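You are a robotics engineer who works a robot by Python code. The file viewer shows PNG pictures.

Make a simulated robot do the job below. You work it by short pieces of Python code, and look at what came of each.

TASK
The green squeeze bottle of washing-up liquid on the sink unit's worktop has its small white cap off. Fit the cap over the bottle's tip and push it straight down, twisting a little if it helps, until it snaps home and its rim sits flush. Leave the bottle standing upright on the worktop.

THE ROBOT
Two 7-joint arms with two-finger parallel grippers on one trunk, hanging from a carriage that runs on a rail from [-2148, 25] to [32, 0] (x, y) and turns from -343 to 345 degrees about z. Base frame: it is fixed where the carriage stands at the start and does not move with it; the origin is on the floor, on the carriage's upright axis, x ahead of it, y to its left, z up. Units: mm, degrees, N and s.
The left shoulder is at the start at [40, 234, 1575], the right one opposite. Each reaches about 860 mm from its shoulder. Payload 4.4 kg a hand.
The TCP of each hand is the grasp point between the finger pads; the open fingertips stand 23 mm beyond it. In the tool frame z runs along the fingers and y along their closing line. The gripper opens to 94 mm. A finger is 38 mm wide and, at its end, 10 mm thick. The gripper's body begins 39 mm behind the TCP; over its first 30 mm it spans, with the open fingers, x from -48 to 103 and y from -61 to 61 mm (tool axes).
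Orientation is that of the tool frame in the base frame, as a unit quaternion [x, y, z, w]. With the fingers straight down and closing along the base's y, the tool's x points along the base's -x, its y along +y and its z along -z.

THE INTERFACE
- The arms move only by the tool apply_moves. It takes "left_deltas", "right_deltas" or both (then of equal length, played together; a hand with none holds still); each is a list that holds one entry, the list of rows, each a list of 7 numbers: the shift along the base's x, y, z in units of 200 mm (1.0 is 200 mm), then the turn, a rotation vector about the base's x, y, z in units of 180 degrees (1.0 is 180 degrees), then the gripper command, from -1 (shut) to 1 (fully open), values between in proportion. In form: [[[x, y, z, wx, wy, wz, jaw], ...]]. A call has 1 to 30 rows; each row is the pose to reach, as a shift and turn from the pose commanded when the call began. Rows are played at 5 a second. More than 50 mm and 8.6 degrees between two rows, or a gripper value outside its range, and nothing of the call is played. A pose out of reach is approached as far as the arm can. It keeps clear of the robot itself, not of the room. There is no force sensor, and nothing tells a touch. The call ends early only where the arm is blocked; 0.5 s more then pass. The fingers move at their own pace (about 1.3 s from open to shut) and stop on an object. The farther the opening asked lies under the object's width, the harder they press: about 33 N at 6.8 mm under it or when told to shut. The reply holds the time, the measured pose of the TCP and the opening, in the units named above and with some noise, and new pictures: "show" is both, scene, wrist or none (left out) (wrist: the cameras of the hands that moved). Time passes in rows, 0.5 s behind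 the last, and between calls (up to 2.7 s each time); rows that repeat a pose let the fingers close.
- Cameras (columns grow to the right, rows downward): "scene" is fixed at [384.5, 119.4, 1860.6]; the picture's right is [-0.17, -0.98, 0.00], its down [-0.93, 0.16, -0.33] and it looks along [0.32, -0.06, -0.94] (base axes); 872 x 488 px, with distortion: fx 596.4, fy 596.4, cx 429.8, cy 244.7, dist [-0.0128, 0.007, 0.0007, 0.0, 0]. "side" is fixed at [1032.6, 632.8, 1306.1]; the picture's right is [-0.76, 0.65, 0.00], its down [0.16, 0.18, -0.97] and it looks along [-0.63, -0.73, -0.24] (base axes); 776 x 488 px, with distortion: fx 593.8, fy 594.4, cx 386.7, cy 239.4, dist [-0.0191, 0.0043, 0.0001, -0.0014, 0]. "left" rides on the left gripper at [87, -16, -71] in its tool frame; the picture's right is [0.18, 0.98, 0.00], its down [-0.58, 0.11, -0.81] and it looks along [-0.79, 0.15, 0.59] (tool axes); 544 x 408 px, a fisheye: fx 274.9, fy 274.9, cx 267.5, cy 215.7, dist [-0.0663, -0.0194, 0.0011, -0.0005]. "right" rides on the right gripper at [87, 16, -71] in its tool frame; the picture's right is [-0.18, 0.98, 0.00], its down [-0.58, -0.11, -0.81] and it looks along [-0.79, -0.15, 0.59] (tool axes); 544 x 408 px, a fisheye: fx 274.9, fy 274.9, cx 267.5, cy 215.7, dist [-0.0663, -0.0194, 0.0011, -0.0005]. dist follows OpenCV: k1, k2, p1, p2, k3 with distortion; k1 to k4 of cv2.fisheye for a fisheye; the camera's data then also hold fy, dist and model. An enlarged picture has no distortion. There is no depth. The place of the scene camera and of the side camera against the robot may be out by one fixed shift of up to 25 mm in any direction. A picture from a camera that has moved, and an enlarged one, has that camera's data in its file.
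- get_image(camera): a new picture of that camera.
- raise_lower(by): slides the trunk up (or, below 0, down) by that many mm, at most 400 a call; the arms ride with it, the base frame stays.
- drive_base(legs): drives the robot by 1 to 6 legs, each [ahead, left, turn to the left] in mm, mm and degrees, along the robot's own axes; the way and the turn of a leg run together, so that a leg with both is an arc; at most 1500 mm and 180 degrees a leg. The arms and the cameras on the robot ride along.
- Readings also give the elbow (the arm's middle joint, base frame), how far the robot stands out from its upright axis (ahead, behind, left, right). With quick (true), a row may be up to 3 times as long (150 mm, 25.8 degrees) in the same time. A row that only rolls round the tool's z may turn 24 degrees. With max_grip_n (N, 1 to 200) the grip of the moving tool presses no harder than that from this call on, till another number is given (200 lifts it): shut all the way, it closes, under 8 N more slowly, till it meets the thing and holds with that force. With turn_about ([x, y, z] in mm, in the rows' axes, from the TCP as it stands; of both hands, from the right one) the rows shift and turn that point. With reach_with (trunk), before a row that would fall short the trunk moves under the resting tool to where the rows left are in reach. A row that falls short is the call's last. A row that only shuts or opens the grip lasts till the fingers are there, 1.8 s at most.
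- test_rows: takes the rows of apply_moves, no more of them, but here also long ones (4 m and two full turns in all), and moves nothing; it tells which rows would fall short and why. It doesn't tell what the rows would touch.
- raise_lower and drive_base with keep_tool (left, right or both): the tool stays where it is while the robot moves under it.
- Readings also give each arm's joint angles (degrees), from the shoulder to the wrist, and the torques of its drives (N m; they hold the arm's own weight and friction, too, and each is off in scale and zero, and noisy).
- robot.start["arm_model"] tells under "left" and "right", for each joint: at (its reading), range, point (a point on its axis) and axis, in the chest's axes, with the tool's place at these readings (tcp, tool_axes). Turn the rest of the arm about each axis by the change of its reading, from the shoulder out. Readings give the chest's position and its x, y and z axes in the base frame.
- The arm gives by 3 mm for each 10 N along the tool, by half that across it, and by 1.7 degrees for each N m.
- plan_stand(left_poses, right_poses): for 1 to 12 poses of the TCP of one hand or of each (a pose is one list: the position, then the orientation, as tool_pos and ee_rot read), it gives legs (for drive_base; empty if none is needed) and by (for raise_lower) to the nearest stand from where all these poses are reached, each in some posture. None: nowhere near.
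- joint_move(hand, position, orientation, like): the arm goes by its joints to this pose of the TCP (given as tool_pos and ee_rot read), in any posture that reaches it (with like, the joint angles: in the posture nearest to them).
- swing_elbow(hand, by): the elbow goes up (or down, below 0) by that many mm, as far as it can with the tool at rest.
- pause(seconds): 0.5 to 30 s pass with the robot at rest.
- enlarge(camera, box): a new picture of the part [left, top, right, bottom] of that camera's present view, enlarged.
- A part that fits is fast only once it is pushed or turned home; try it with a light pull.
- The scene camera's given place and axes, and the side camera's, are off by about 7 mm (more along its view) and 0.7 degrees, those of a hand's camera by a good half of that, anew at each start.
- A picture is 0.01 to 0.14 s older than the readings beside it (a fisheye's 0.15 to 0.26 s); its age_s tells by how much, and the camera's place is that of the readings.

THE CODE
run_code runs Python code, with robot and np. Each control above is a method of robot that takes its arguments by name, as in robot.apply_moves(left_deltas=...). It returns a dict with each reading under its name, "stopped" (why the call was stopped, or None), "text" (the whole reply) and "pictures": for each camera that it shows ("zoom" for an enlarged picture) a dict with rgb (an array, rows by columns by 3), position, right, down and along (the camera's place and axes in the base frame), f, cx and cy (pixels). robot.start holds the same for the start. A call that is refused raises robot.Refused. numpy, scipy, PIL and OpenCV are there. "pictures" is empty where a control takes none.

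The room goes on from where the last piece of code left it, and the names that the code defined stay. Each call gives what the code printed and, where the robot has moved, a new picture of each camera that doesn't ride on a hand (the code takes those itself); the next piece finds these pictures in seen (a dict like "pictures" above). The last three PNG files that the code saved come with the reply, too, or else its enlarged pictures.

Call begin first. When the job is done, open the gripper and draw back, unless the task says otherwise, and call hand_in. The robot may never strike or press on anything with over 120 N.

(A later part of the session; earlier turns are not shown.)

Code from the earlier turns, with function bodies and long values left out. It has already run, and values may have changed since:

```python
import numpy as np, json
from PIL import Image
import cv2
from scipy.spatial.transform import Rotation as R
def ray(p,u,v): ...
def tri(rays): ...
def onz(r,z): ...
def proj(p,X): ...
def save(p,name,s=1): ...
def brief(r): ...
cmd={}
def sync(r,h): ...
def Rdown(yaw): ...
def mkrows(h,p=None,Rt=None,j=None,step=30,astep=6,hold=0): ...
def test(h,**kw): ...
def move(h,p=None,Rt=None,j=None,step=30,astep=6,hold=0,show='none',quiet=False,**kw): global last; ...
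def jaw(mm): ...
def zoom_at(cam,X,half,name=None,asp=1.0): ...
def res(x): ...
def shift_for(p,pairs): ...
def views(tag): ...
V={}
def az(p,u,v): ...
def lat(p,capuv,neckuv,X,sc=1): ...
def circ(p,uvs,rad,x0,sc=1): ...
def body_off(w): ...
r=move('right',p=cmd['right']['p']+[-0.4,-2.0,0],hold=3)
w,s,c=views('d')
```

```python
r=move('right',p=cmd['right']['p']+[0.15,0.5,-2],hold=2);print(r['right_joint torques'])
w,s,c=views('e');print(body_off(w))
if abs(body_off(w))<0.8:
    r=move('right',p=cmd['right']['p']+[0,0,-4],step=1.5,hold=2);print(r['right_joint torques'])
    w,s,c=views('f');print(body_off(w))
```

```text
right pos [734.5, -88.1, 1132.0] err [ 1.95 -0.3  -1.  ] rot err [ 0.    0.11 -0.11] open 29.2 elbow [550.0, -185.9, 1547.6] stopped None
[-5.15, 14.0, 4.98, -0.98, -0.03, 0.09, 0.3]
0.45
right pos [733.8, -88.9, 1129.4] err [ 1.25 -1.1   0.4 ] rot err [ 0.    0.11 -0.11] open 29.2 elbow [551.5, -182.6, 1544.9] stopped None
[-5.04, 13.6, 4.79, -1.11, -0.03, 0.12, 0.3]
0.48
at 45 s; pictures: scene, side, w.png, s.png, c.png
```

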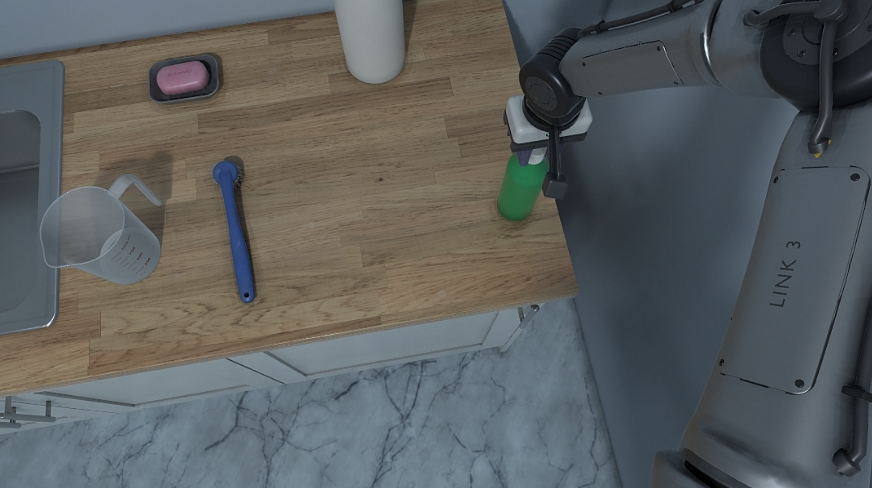

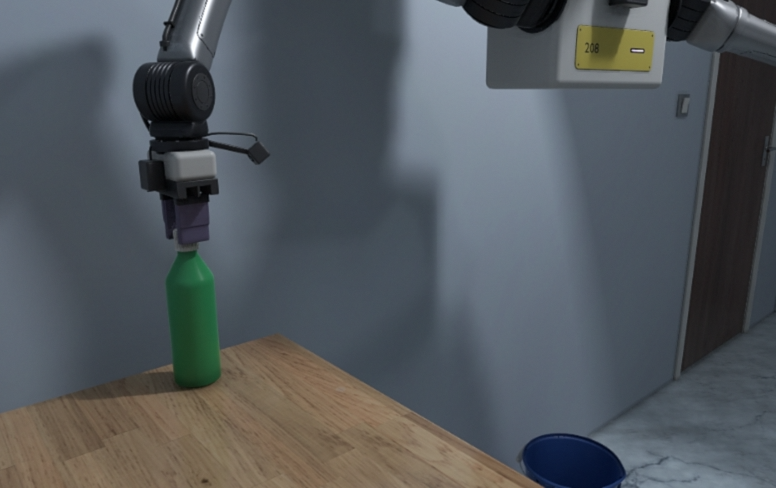

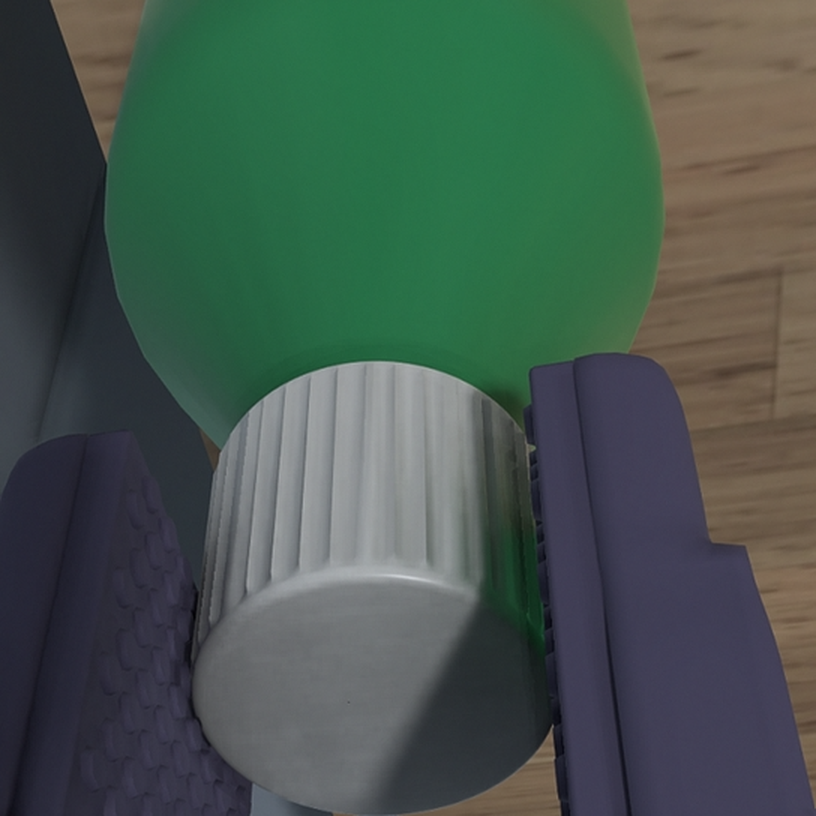

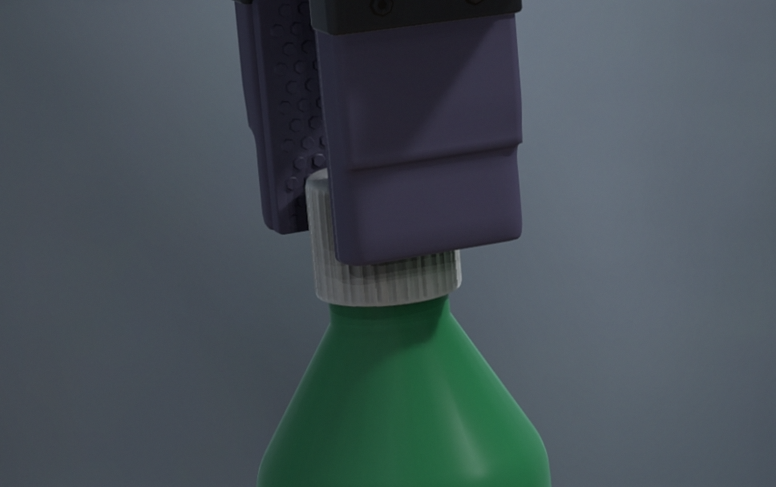

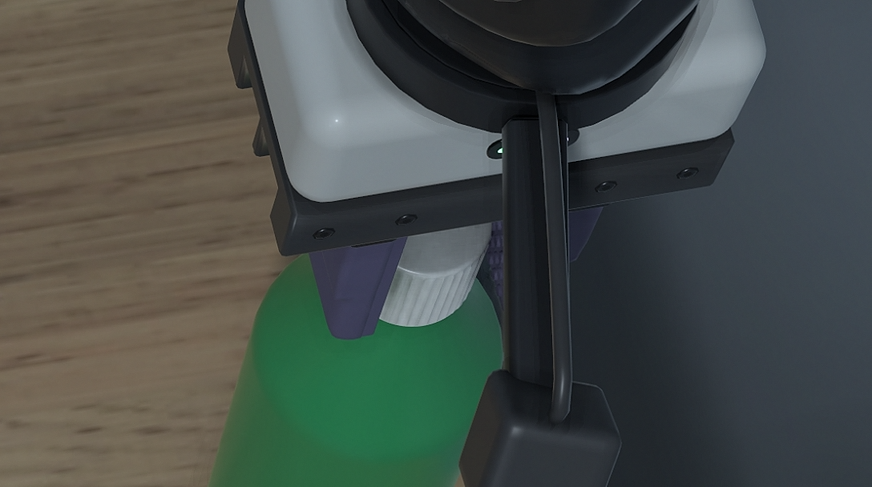

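```python
AM=robot.start['arm_model']['right']
def jac(r):
    q=np.array(r['right_joint angles'])-np.array(AM['at'])
    pts=[np.array(p,float) for p in AM['point']];ax=[np.array(a,float) for a in AM['axis']];tcp=np.array(AM['tcp'],float)
    for i in range(7):
        Rm=R.from_rotvec(ax[i]*q[i],degrees=True)
        for k in range(i+1,7): pts[k]=pts[i]+Rm.apply(pts[k]-pts[i]);ax[k]=Rm.apply(ax[k])
        tcp=pts[i]+Rm.apply(tcp-pts[i])
    Cx=np.array(r['chest axes']).T
    return np.array([Cx@np.cross(ax[i],tcp-pts[i])/1000 for i in range(7)]),Cx@tcp+np.array(r['chest position'])
J,tt=jac(last);print(tt,J)
tau0=np.mean([robot.pause(seconds=0.5)['right_joint torques'] for i in range(3)],0)
def force(r):
    J,_=jac(r);return np.linalg.lstsq(J,np.array(r['right_joint torques'])-tau0,rcond=None)[0]
def side():
    return robot.enlarge(camera='side',box=[122,200,252,282])['pictures']['zoom']
def rim(s):
    im=s['rgb'].astype(float)[:,380:396].mean(1)
    g=im[:,1]-im[:,0]
    v=[i for i in range(240,400) if g[i]>22 and g[i+3]>22][0]
    b=im[:,2]-im[:,1]
    f=max(i for i in range(150,v) if b[i]>8)
    return v,f
print(rim(V['f'][1]))
log=[]
for i in range(4):
    r=move('right',p=cmd['right']['p']+[0,0,-2],step=1,hold=1)
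    s=side();F=force(r);print('  F',F,'rim,finger',rim(s));log.append(s)
    if F[2]<-25: break
w,s,c=views('g');print(body_off(w))
```

```text
[ 733.56  -89.03 1128.52] [[ 0.05  0.32 -0.01]
 [ 0.13 -0.42  0.32]
 [ 0.2   0.41  0.19]
 [-0.38  0.23 -0.12]
 [-0.05  0.08  0.  ]
 [ 0.13  0.09 -0.  ]
 [-0.   -0.   -0.  ]]
(308, 259)
right pos [734.0, -87.8, 1128.4] err [1.45 0.   1.4 ] rot err [ 0.    0.11 -0.11] open 29.2 elbow [550.1, -181.0, 1547.3] stopped None
  F [ 0.83  0.02 -0.87] rim,finger (319, 267)
right pos [734.6, -88.3, 1124.4] err [ 2.05 -0.5  -0.6 ] rot err [ 0.    0.11 -0.11] open 29.2 elbow [552.2, -181.7, 1544.1] stopped None
  F [-0.64 -0.16  0.55] rim,finger (334, 279)
right pos [734.1, -87.9, 1123.7] err [ 1.55 -0.1   0.7 ] rot err [ 0.    0.11 -0.11] open 29.2 elbow [554.5, -181.5, 1541.7] stopped None
  F [-0.33  0.17 -0.9 ] rim,finger (338, 285)
right pos [734.1, -87.8, 1123.4] err [1.55 0.   2.4 ] rot err [ 0.    0.   -0.11] open 29.2 elbow [555.8, -178.6, 1542.3] stopped None
  F [  1.59  -0.12 -10.91] rim,finger (339, 286)
0.1
at 50 s; pictures: scene, side, w.png, s.png, c.png
```

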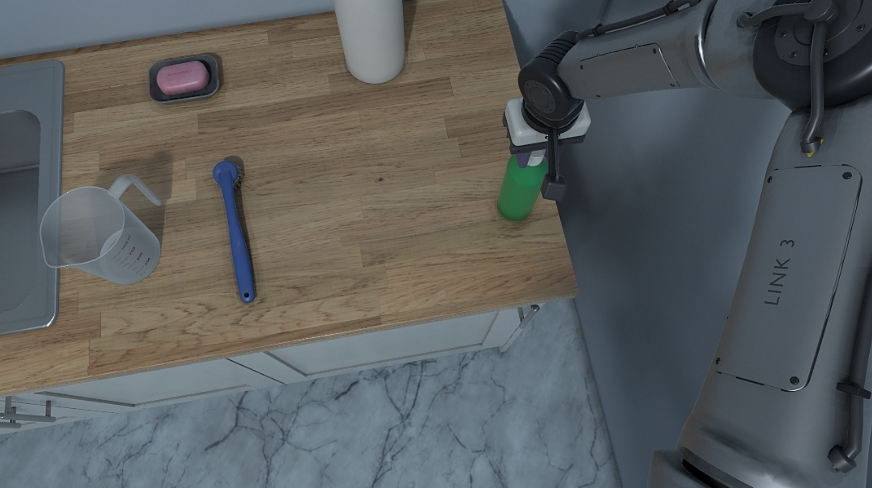

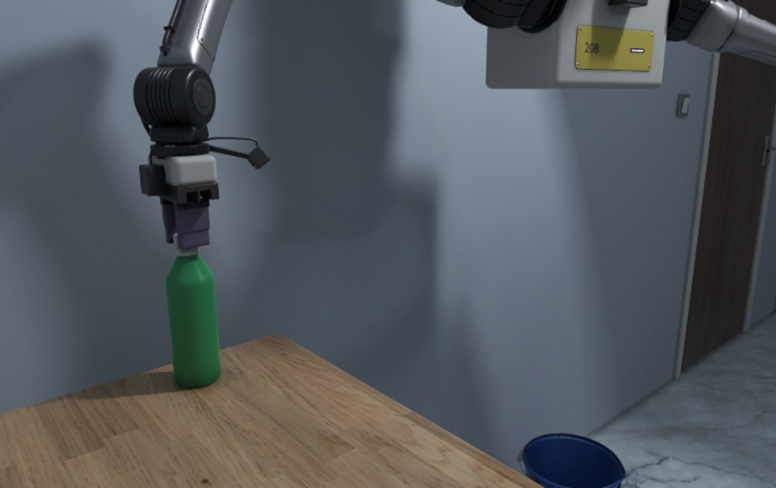

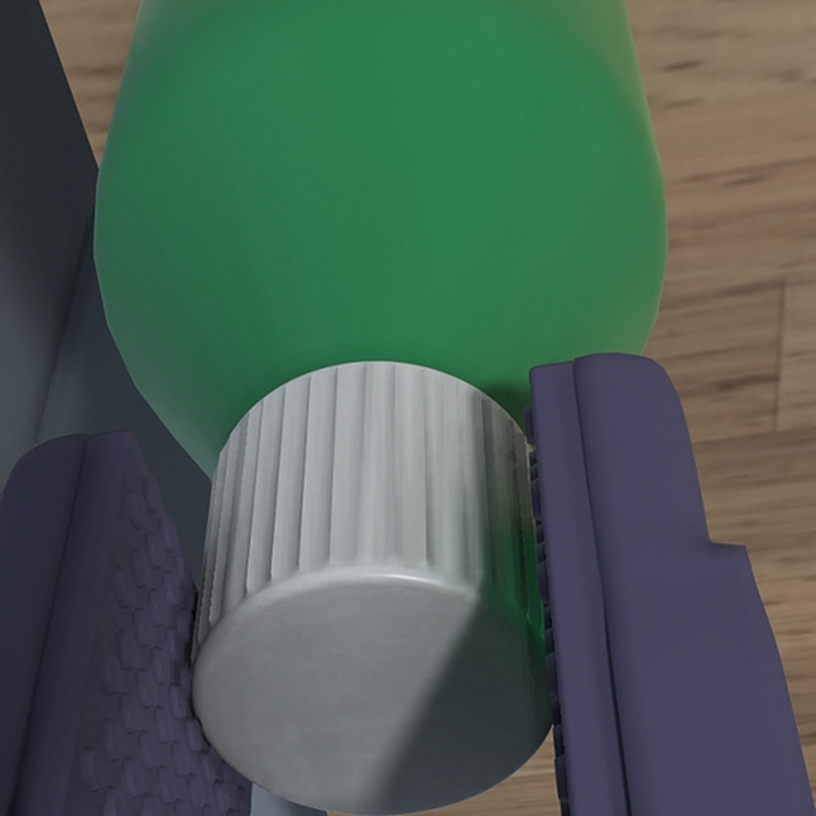

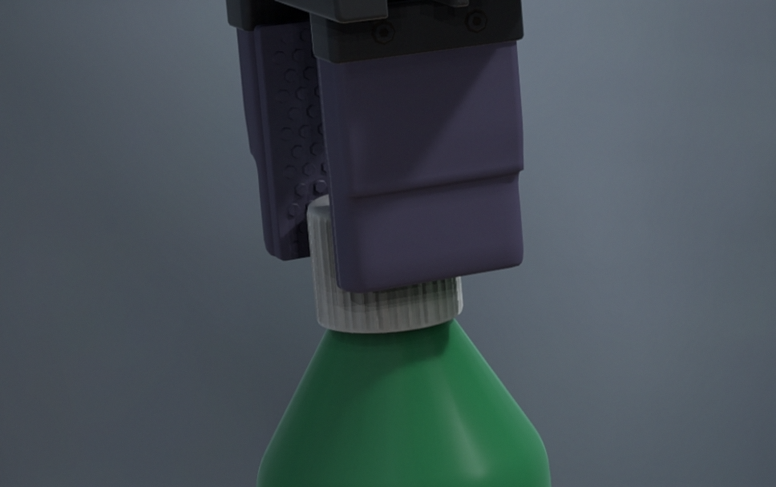

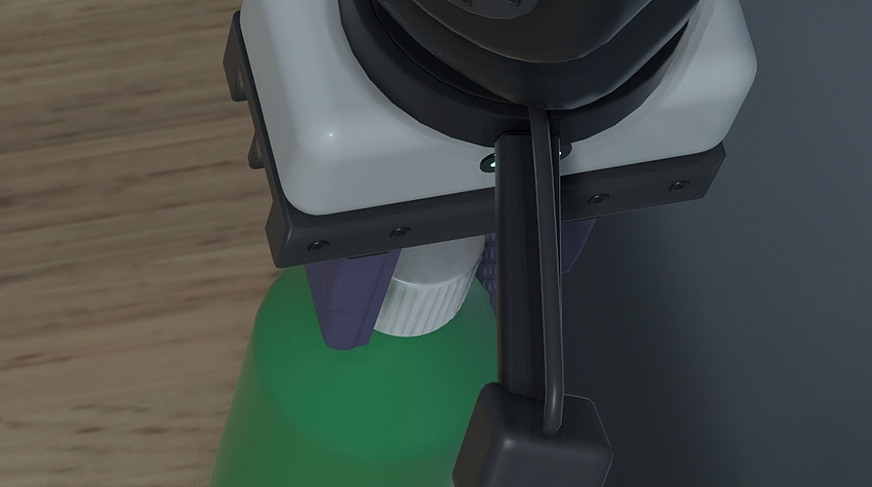

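```python
for i in range(7):
    r=move('right',p=cmd['right']['p']+[0,0,-1.5],step=1,hold=1)
    s=side();F=force(r);rm=rim(s);print('  F',F,'rim,finger',rm);log.append(s)
    if F[2]<-38 or rm[0]-rm[1]<35 or r['stopped'] or np.hypot(*F[:2])>10: break
w,s,c=views('h');print(body_off(w))
```

```text
right pos [734.7, -87.0, 1123.9] err [2.15 0.8  4.4 ] rot err [ 0.    0.23 -0.11] open 29.2 elbow [552.9, -176.6, 1542.1] stopped None
  F [  1.82  -0.29 -10.13] rim,finger (339, 286)
right pos [734.7, -87.0, 1123.9] err [2.15 0.8  5.9 ] rot err [ 0.    0.23 -0.11] open 29.2 elbow [552.9, -176.6, 1542.1] stopped None
  F [  2.45  -0.37 -13.22] rim,finger (339, 286)
right pos [735.1, -87.4, 1124.0] err [2.55 0.4  7.5 ] rot err [ 0.11  0.23 -0.11] open 29.2 elbow [553.5, -180.9, 1542.1] stopped None
  F [  4.03  -1.68 -19.26] rim,finger (339, 285)
right pos [736.7, -90.0, 1123.3] err [ 4.15 -2.2   8.3 ] rot err [ 0.23  0.23 -0.34] open 29.2 elbow [554.0, -176.9, 1543.6] stopped None
  F [  4.54  -1.55 -24.59] rim,finger (337, 284)
right pos [736.4, -89.9, 1123.3] err [ 3.85 -2.1   9.8 ] rot err [ 0.34 -0.23 -0.34] open 29.2 elbow [553.3, -183.6, 1540.8] stopped None
  F [  3.47  -2.12 -25.89] rim,finger (338, 284)
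right pos [737.1, -90.1, 1123.3] err [ 4.55 -2.3  11.3 ] rot err [ 0.34 -0.23 -0.34] open 29.2 elbow [550.5, -181.9, 1538.2] stopped None
  F [  4.85  -2.06 -33.96] rim,finger (337, 283)
right pos [738.0, -89.2, 1123.4] err [ 5.45 -1.4  12.9 ] rot err [ 0.11 -0.11 -0.46] open 29.2 elbow [553.3, -177.7, 1540.7] stopped None
  F [  4.02  -0.85 -32.27] rim,finger (337, 284)
-0.04
at 55 s; pictures: scene, side, w.png, s.png, c.png
```

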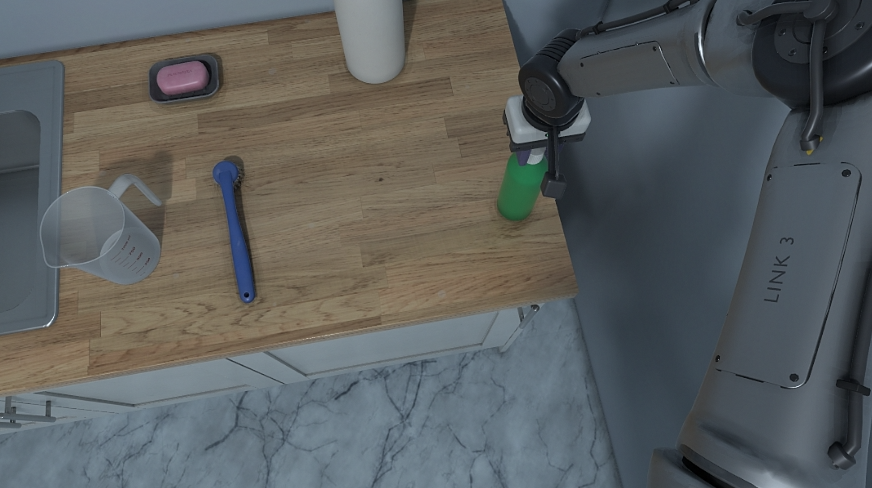

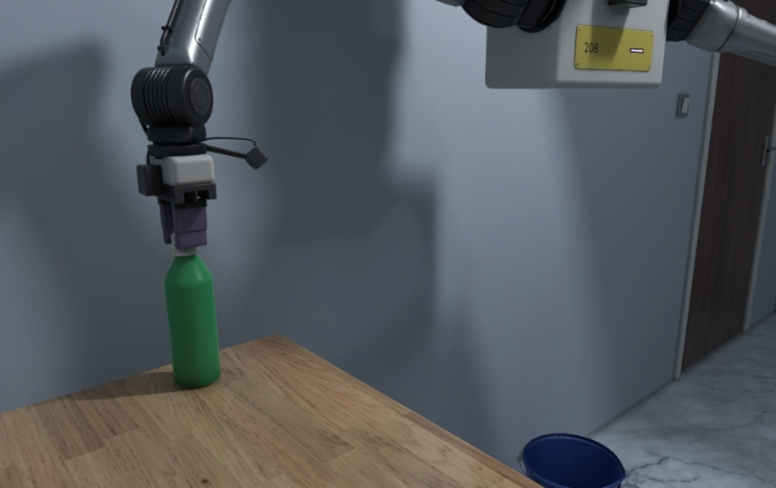

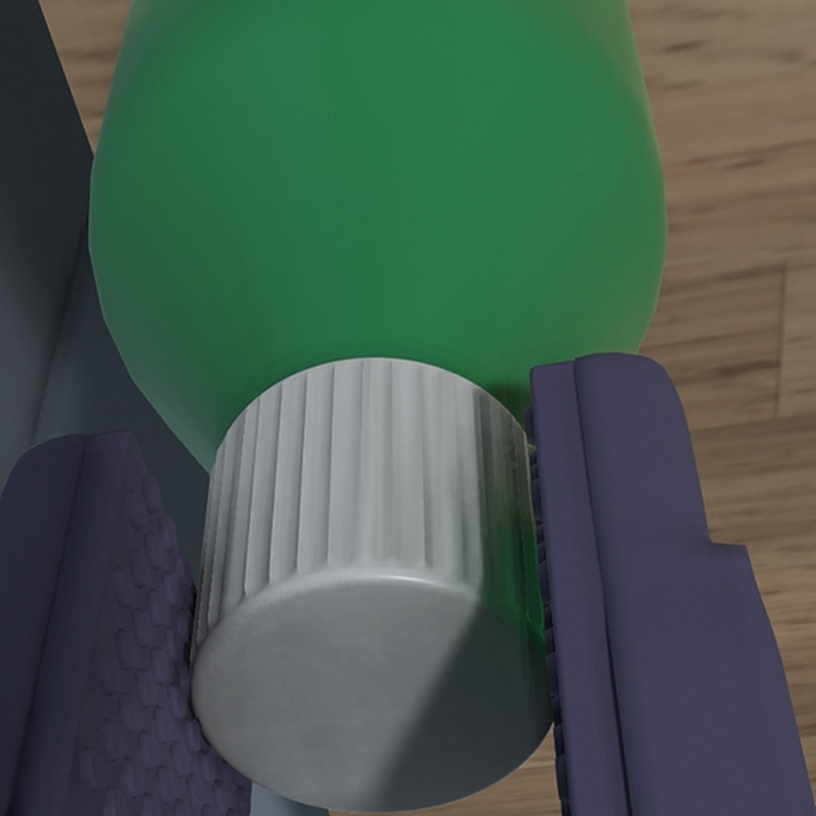

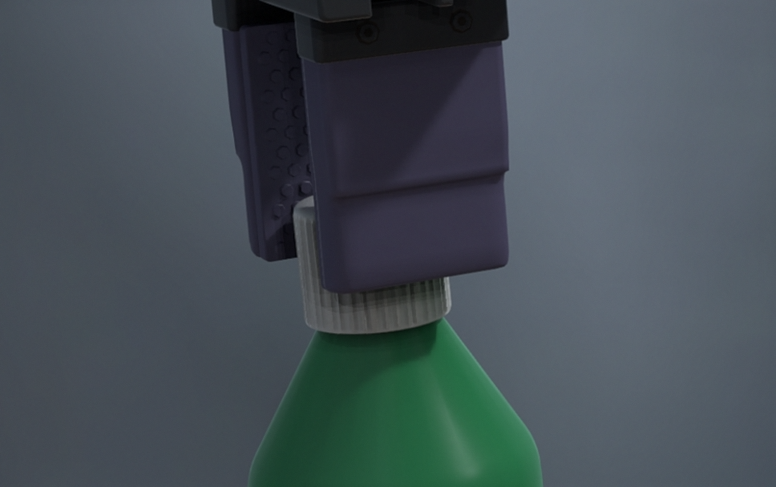

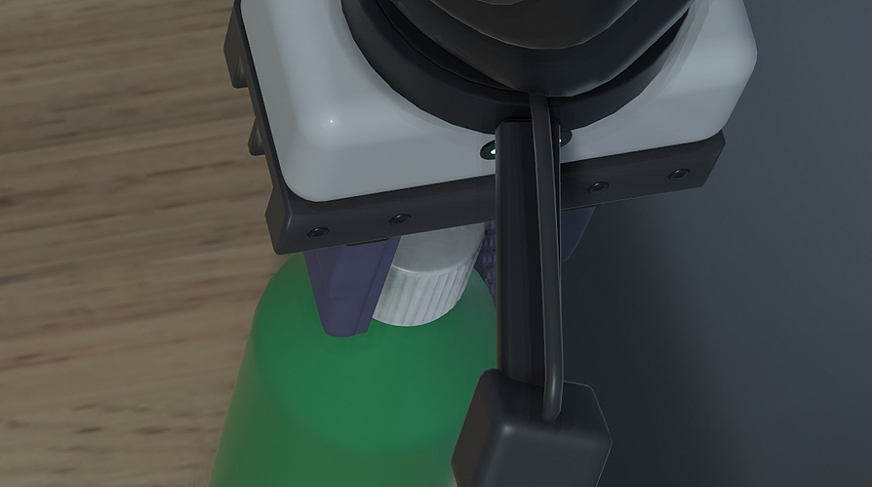

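```python
def base_view(name=None):
    z=robot.enlarge(camera='side',box=[60,222,330,392])['pictures']['zoom']
    if name: save(z,name)
    return z
r=move('right',p=cmd['right']['p']+[0,0,-(-12.5)],step=1.5,hold=2);print(force(r))
s0=side();print(rim(s0));b0=robot.enlarge(camera='side',box=[132,330,262,412])['pictures']['zoom']
r=move('right',p=cmd['right']['p']+[0,0,5],step=1,hold=2);print(force(r))
s1=side();print(rim(s1));b1=robot.enlarge(camera='side',box=[132,330,262,412])['pictures']['zoom']
Image.fromarray(np.hstack([s0['rgb'][:,200:600],s1['rgb'][:,200:600]])).save('s.png')
Image.fromarray(np.hstack([b0['rgb'][:,200:600],b1['rgb'][:,200:600]])).save('b.png')
```

```text
right pos [733.6, -88.5, 1124.5] err [ 1.05 -0.7   1.5 ] rot err [ 0.   -0.46 -0.11] open 29.2 elbow [550.2, -178.8, 1541.9] stopped None
[-1.11  0.29 -3.06]
(337, 282)
right pos [734.7, -88.6, 1126.9] err [ 2.15 -0.8  -1.1 ] rot err [ 0.    0.11 -0.23] open 29.2 elbow [551.0, -180.0, 1545.7] stopped None
[ 0.58 -0.04  2.89]
(327, 273)
at 59 s; pictures: scene, side, s.png, b.png
```

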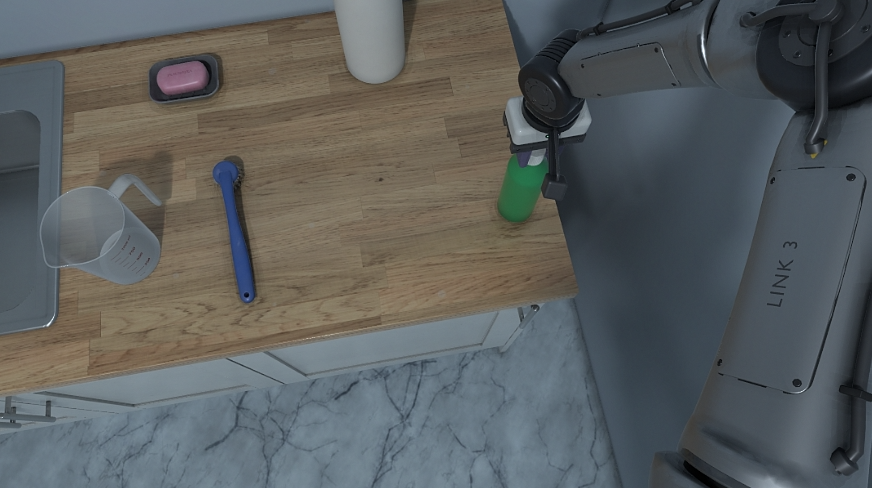

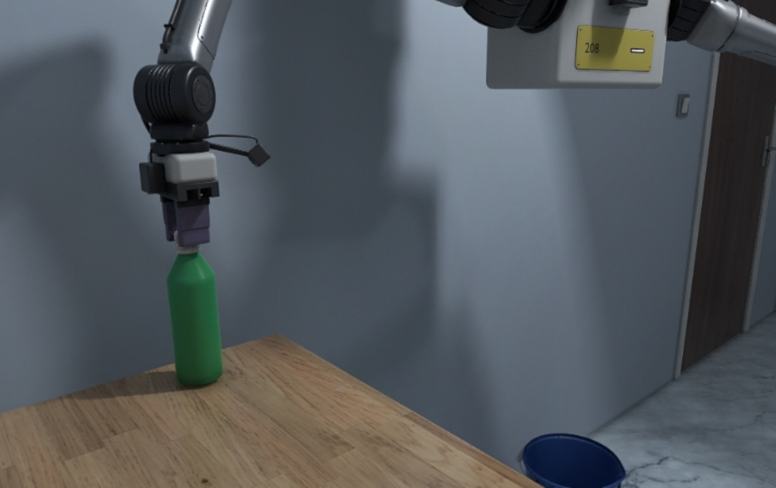

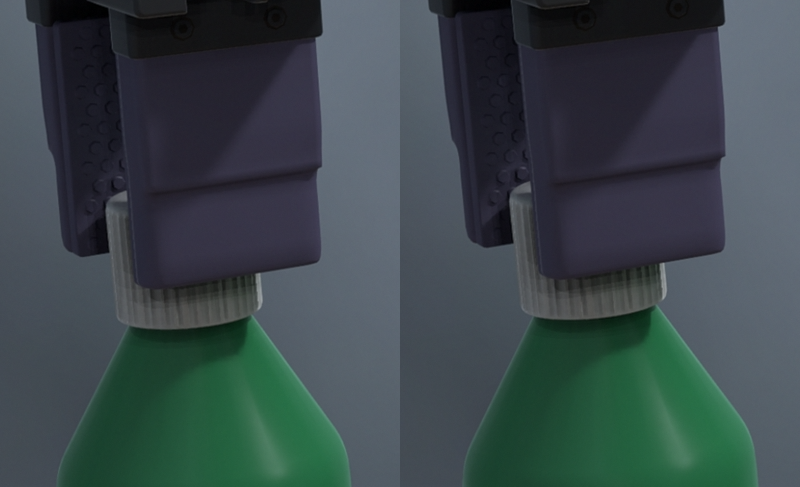

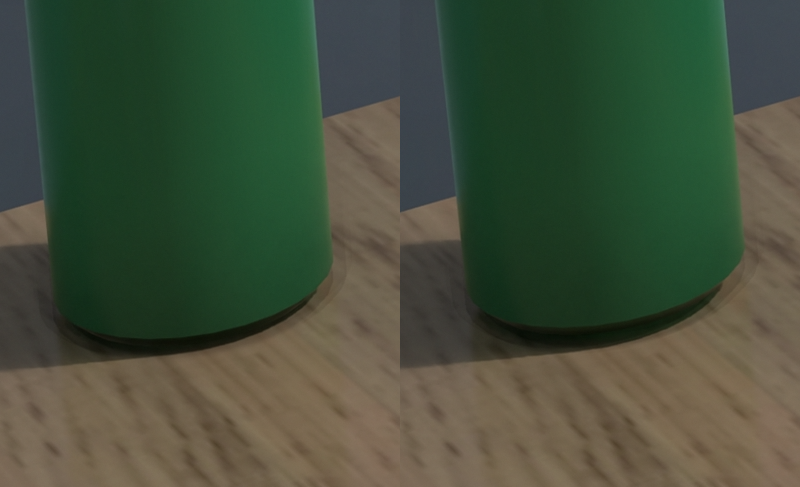

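```python
r=move('right',p=cmd['right']['p']+[-0.5,0,-5.5],step=1,hold=2);print(force(r),rim(side()))
r=move('right',j=jaw(36),hold=3);print(force(r))
r=move('right',j=jaw(70),hold=4)
r=move('right',p=cmd['right']['p']+[0,0,70],step=12,hold=2)
w=zoom_at('right',[733,-88,1100],60,'w.png')
s=side();save(s,'s.png')
c=robot.enlarge(camera='scene',box=[465,130,610,230])['pictures']['zoom'];save(c,'c.png')
```

```text
right pos [733.3, -88.7, 1123.5] err [ 1.25 -0.9   1.  ] rot err [ 0.    0.11 -0.23] open 29.2 elbow [555.7, -179.7, 1543.4] stopped None
[ 0.93 -0.33 -4.37] (335, 281)
right pos [732.7, -87.6, 1122.6] err [0.65 0.2  0.1 ] rot err [ 0.    0.11 -0.23] open 36.3 elbow [555.9, -180.9, 1540.2] stopped None
[ 0.15 -0.07 -1.26]
right pos [732.8, -87.6, 1122.6] err [0.75 0.2  0.1 ] rot err [ 0.    0.11 -0.23] open 70.1 elbow [555.9, -180.9, 1540.2] stopped None
right pos [733.9, -87.7, 1192.8] err [1.85 0.1  0.3 ] rot err [ 0.    0.11 -0.23] open 70.1 elbow [528.8, -195.8, 1581.6] stopped None
at 66 s; pictures: scene, side, w.png, s.png, c.png
```

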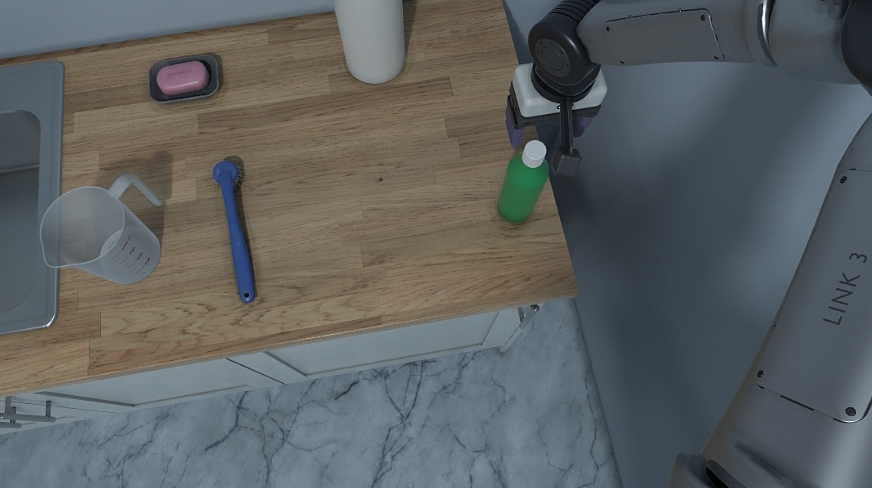

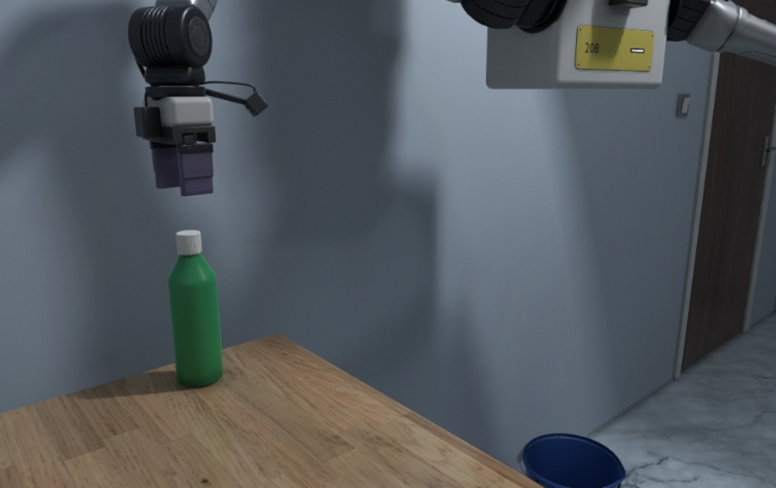

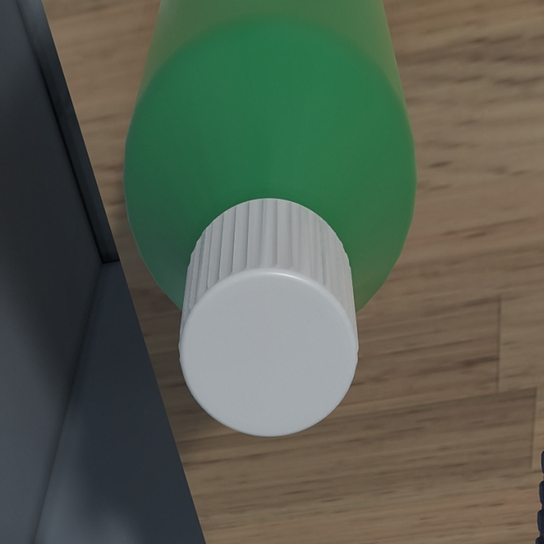

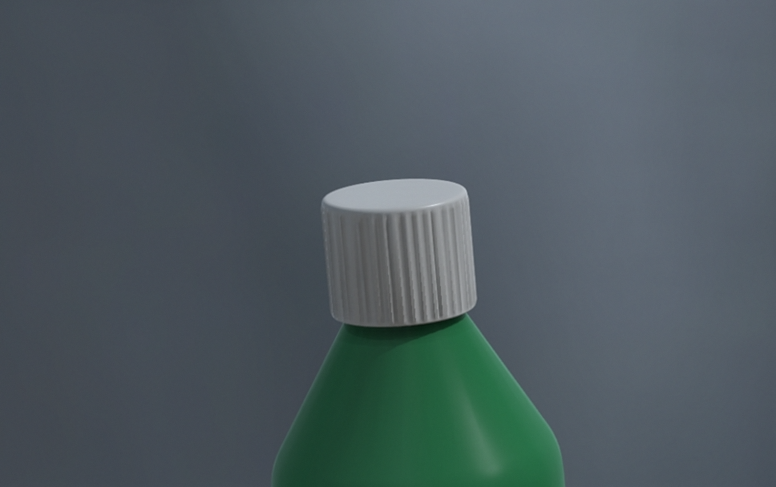

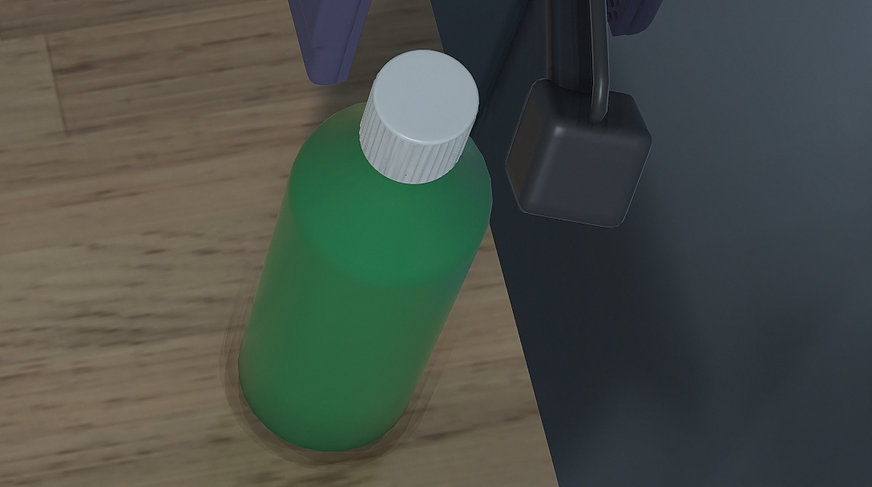

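```python
def edges(s,vs):
    im=s['rgb'].astype(float);g=im[...,1]-im[...,2]
    g=cv2.GaussianBlur(g,(0,0),0.8);o=[]
    for v in vs:
        row=g[v];xs=np.where(row>0)[0];xs=xs[(xs>200)&(xs<620)]
        o.append((xs[0],xs[-1]))
    return np.array(o)
vs=np.arange(345,420,2)
def cone(s):
    e=edges(s,vs);wd=e[:,1]-e[:,0];a=np.polyfit(vs,wd,1);cm=np.polyfit(vs,e.mean(1),1)
    v0=(170-a[1])/a[0];return v0,np.polyval(cm,v0),a[0]
def rimv(s,u):
    im=s['rgb'].astype(float)[:,int(u)-6:int(u)+7].mean(1);ratio=(im[:,1]-im[:,0])/(im[:,1]+1)
    return [i for i in range(290,400) if ratio[i]>0.25][0]
for n,x in [('bare',V['a'][1]),('11N',V['g'][1]),('40N',V['h'][1]),('eased',s0),('lifted',s1),('now',s)]:
    v0,u0,sl=cone(x);print(n,round(v0,1),round(u0,1),round(sl,2),'rim above ref (px)',None if n=='bare' else round(v0-rimv(x,u0-3),1))
va,ua,_=cone(V['a'][1]);vn,un,_=cone(s)
M=np.float32([[1,0,un-ua],[0,1,vn-va]])
ov=cv2.warpAffine(V['a'][1]['rgb'],M,(776,487))
mix=(0.5*ov+0.5*s['rgb']).astype(np.uint8)
Image.fromarray(mix[150:400,270:540]).resize((810,750),Image.LANCZOS).save('ov.png')
```

```text
bare 356.0 398.0 1.25 rim above ref (px) None
11N 355.9 397.7 1.23 rim above ref (px) 22.9
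40N 355.7 388.4 1.25 rim above ref (px) 22.7
eased 355.8 397.8 1.23 rim above ref (px) 26.8
lifted 346.1 403.3 1.24 rim above ref (px) 27.1
now 354.2 412.3 1.24 rim above ref (px) 28.2
at 66 s; pictures: ov.png
```

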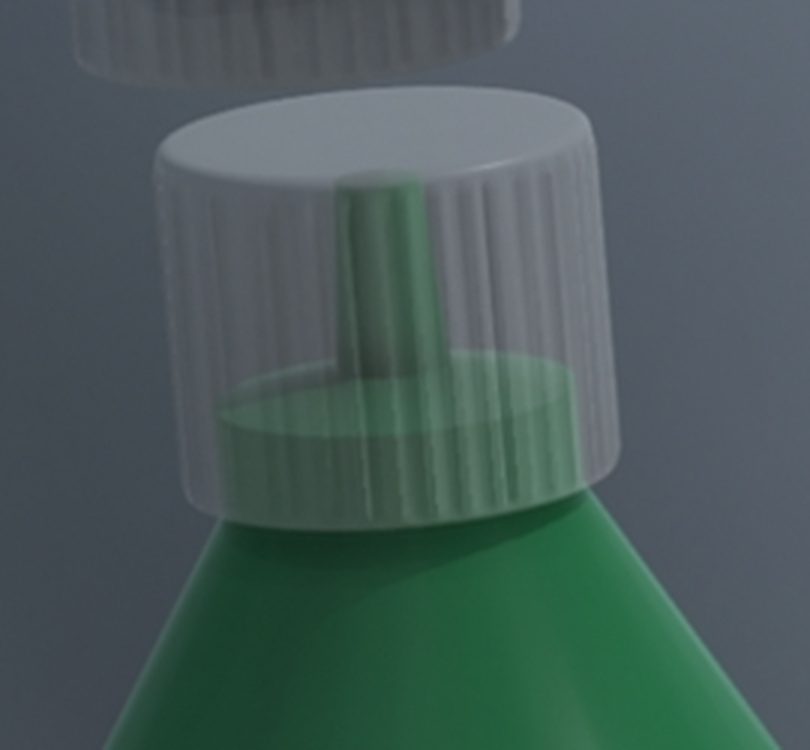

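```python
for i,x in enumerate(log+[s0,s1,s]):
    v0,u0,sl=cone(x);print(i,round(v0,1),round(u0,1),round(v0-rimv(x,u0-3),1))
tiles=[]
for x in [log[1],log[2],log[3],log[-1],s0,s]:
    v0,u0,_=cone(x);M=np.float32([[2,0,200-2*u0],[0,2,240-2*v0]])
    t=cv2.warpAffine(x['rgb'],M,(380,280),flags=cv2.INTER_CUBIC);t=np.clip(t*1.6,0,255).astype(np.uint8);t[194,::4]=[255,0,0];tiles.append(t)
Image.fromarray(np.vstack([np.hstack(tiles[:3]),np.hstack(tiles[3:])])).save('t.png')
```

```text
0 355.9 398.0 41.9
1 356.2 398.1 30.2
2 355.9 397.5 24.9
3 355.9 397.8 22.9
4 356.2 396.3 24.2
5 356.2 396.3 24.2
6 355.7 394.3 23.7
7 355.2 390.8 23.2
8 355.5 392.1 23.5
9 355.3 389.8 23.3
10 355.6 388.2 22.6
11 355.8 397.8 26.8
12 346.1 403.3 27.1
13 354.2 412.3 28.2
at 66 s; pictures: t.png
```

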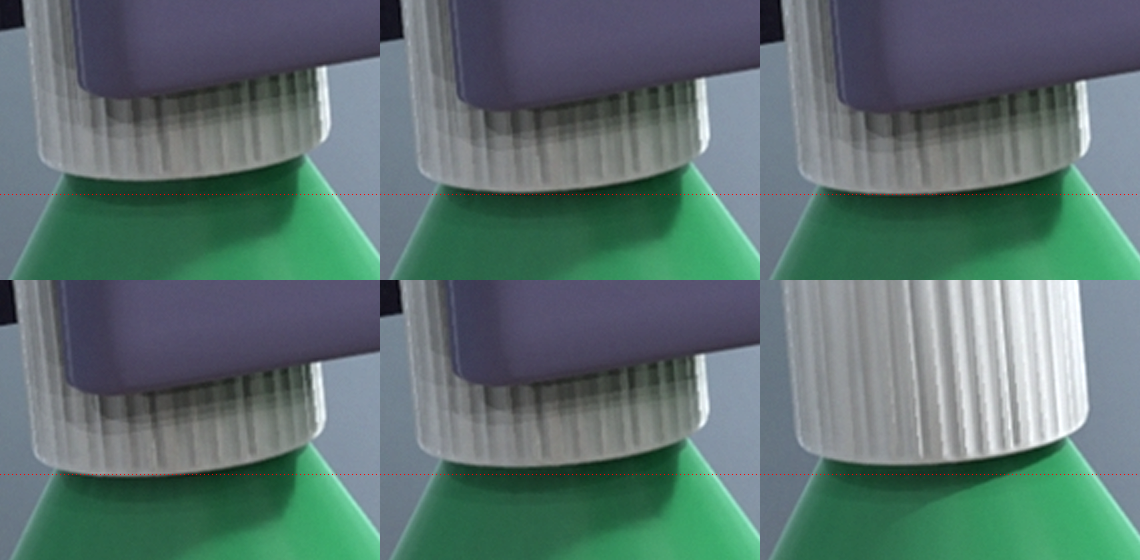

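```python
print('cap top now',circ(w,[(179,350),(358,350),(269,267),(270,436),(205,293),(332,293),(207,412),(332,412)],15.0,[733,-88,1115]))
print('TCP',last['right_tool_pos'])
r=move('right',j=-1,hold=7)
r=move('right',p=cmd['right']['p']+[-1.5,-0.5,-46],step=12,hold=2)
w2,s2,c2=views('i')
```

```text
cap top now (array([ 727.98,  -88.23, 1120.95]), array([ 0.08, -0.01,  0.07, -0.02, -0.07, -0.05, -0.05,  0.05]))
TCP [733.9, -87.7, 1192.8]
right pos [733.9, -87.9, 1192.8] err [ 1.85 -0.1   0.3 ] rot err [ 0.    0.11 -0.23] open 0.0 elbow [528.8, -195.8, 1581.6] stopped None
right pos [732.3, -90.5, 1147.3] err [ 1.75 -2.2   0.8 ] rot err [ 0.    0.11 -0.23] open 0.0 elbow [545.1, -186.3, 1558.5] stopped None
at 70 s; pictures: scene, side, w.png, s.png, c.png
```

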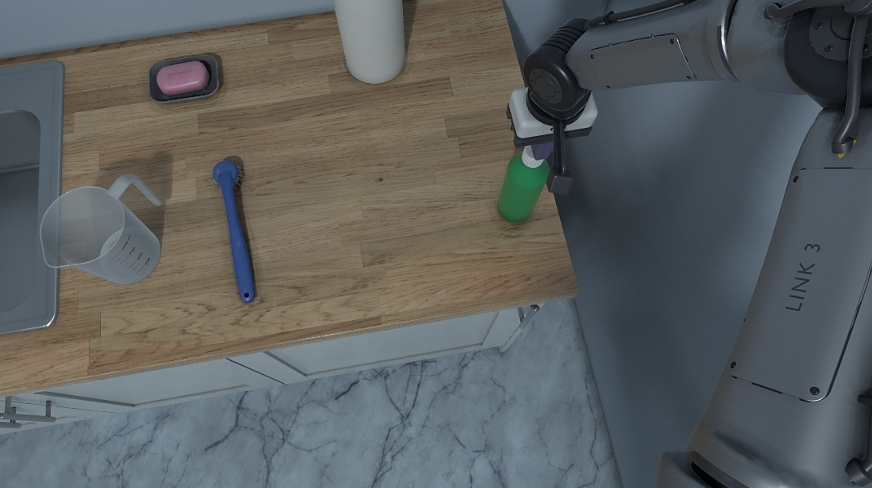

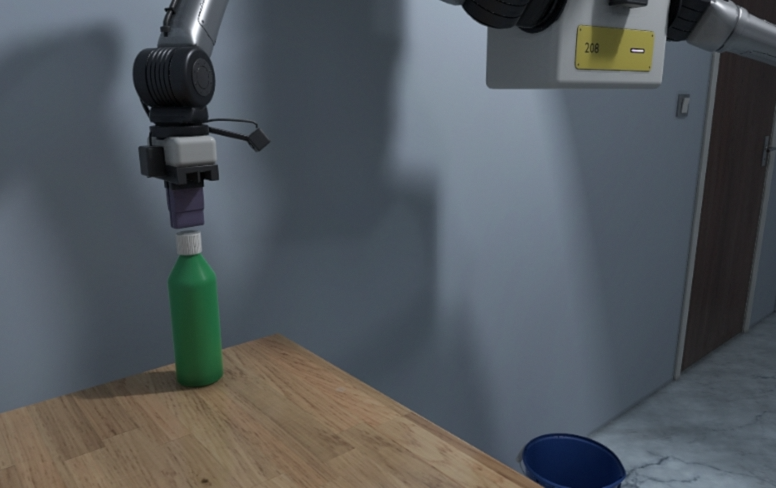

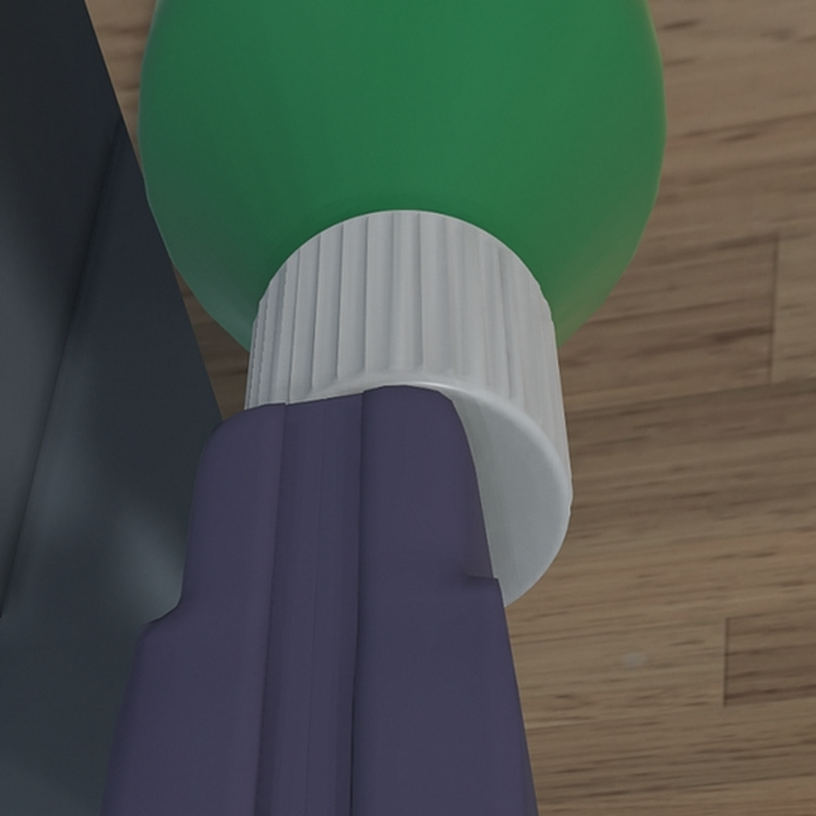

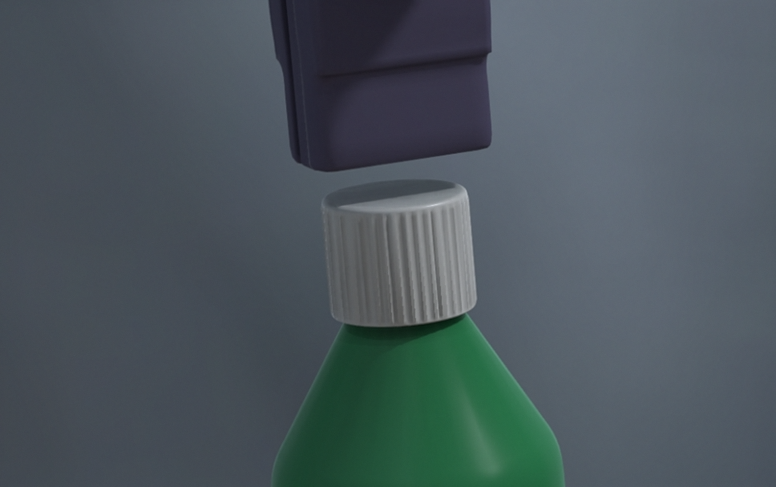

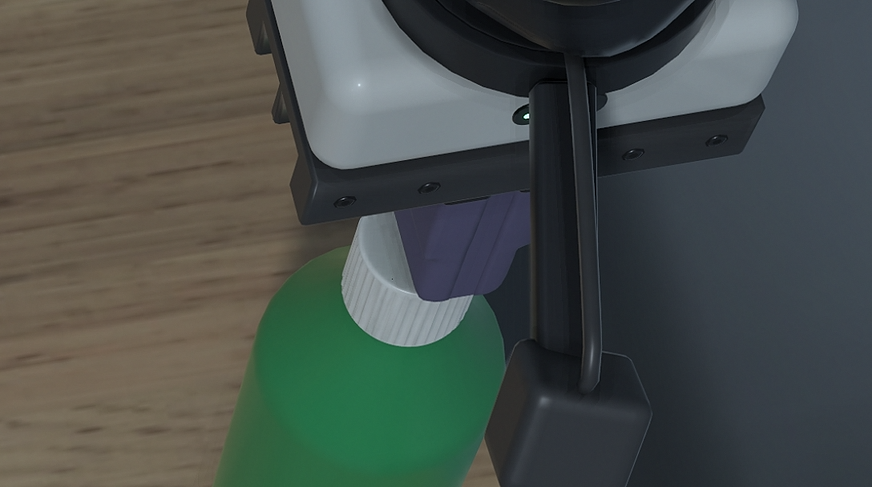

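```python
def seat(x):
    v0,u0,_=cone(x);return round(v0,1),round(u0,1),round(v0-rimv(x,u0-3),1)
r=move('right',p=cmd['right']['p']+[0.8,2.0,-5],step=2,hold=2)
tau0=np.mean([robot.pause(seconds=0.5)['right_joint torques'] for i in range(2)],0)
w3=robot.enlarge(camera='right',box=[200,75,340,215])['pictures']['zoom'];print('lateral',body_off(w3),seat(side()))
log2=[];F=np.zeros(3)
for i in range(11):
    d=[-0.5,0.2,-2] if F[2]<-5 else [0,0,-2]
    r=move('right',p=cmd['right']['p']+d,step=1,hold=1)
    x=side();F=force(r);st=seat(x);print('  F',F,'seat',st);log2.append(x)
    if F[2]<-43 or r['stopped'] or np.hypot(*F[:2])>9 or abs(st[1]-412)>18 or r['right_tool_pos'][2]-cmd['right']['p'][2]>16: break
w2,s2,c2=views('j')
```

```text
right pos [731.5, -87.2, 1140.6] err [ 0.15 -0.9  -0.9 ] rot err [ 0.    0.11 -0.23] open 0.0 elbow [546.8, -183.6, 1555.8] stopped None
lateral -0.97 (np.float64(354.4), np.float64(412.3), np.float64(28.4))
right pos [732.8, -87.8, 1140.1] err [ 1.45 -1.5   0.6 ] rot err [ 0.    0.11 -0.23] open 0.0 elbow [546.9, -182.9, 1552.5] stopped None
  F [-0.31  0.05 -0.25] seat (np.float64(354.4), np.float64(412.4), np.float64(28.4))
right pos [732.4, -86.4, 1139.2] err [ 1.05 -0.1   1.7 ] rot err [ 0.    0.11 -0.23] open 0.0 elbow [547.6, -185.9, 1551.6] stopped None
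  F [ 0.35  0.16 -2.78] seat (np.float64(353.9), np.float64(411.9), np.float64(27.9))
right pos [732.9, -86.0, 1139.2] err [1.55 0.3  3.7 ] rot err [ 0.    0.11 -0.23] open 0.0 elbow [549.4, -179.7, 1552.2] stopped None
  F [ 1.59  0.57 -6.81] seat (np.float64(354.5), np.float64(411.3), np.float64(27.5))
right pos [732.6, -86.4, 1139.1] err [ 1.75 -0.3   5.6 ] rot err [ 0.    0.11 -0.23] open 0.0 elbow [549.3, -183.1, 1550.1] stopped None
  F [  1.09  -0.2  -10.6 ] seat (np.float64(353.9), np.float64(411.5), np.float64(27.9))
right pos [734.3, -87.8, 1140.2] err [ 3.95 -1.9   8.7 ] rot err [ 0.11  0.11 -0.34] open 0.0 elbow [549.3, -183.1, 1550.1] stopped None
  F [  3.29  -0.52 -18.49] seat (np.float64(353.9), np.float64(409.5), np.float64(27.9))
right pos [733.9, -87.5, 1140.1] err [ 4.05 -1.8  10.6 ] rot err [ 0.    0.   -0.34] open 0.0 elbow [547.0, -181.0, 1550.4] stopped None
  F [  2.66   0.62 -23.89] seat (np.float64(354.3), np.float64(411.3), np.float64(27.3))
right pos [734.1, -87.5, 1140.1] err [ 4.75 -2.   12.6 ] rot err [ 0.    0.   -0.34] open 0.0 elbow [546.8, -181.9, 1550.0] stopped None
  F [  4.05   0.9  -28.39] seat (np.float64(354.1), np.float64(411.0), np.float64(27.1))
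right pos [734.1, -87.5, 1140.0] err [ 5.25 -2.2  14.5 ] rot err [ 0.   -0.11 -0.34] open 0.0 elbow [546.8, -181.9, 1550.0] stopped None
  F [  3.93   0.63 -34.15] seat (np.float64(354.2), np.float64(410.7), np.float64(27.2))
right pos [734.3, -87.9, 1140.0] err [ 5.95 -2.8  16.5 ] rot err [ 0.    0.   -0.34] open 0.0 elbow [546.8, -181.9, 1550.0] stopped None
  F [  5.81   0.61 -39.11] seat (np.float64(354.0), np.float64(409.6), np.float64(27.0))
at 79 s; pictures: scene, side, w.png, s.png, c.png
```

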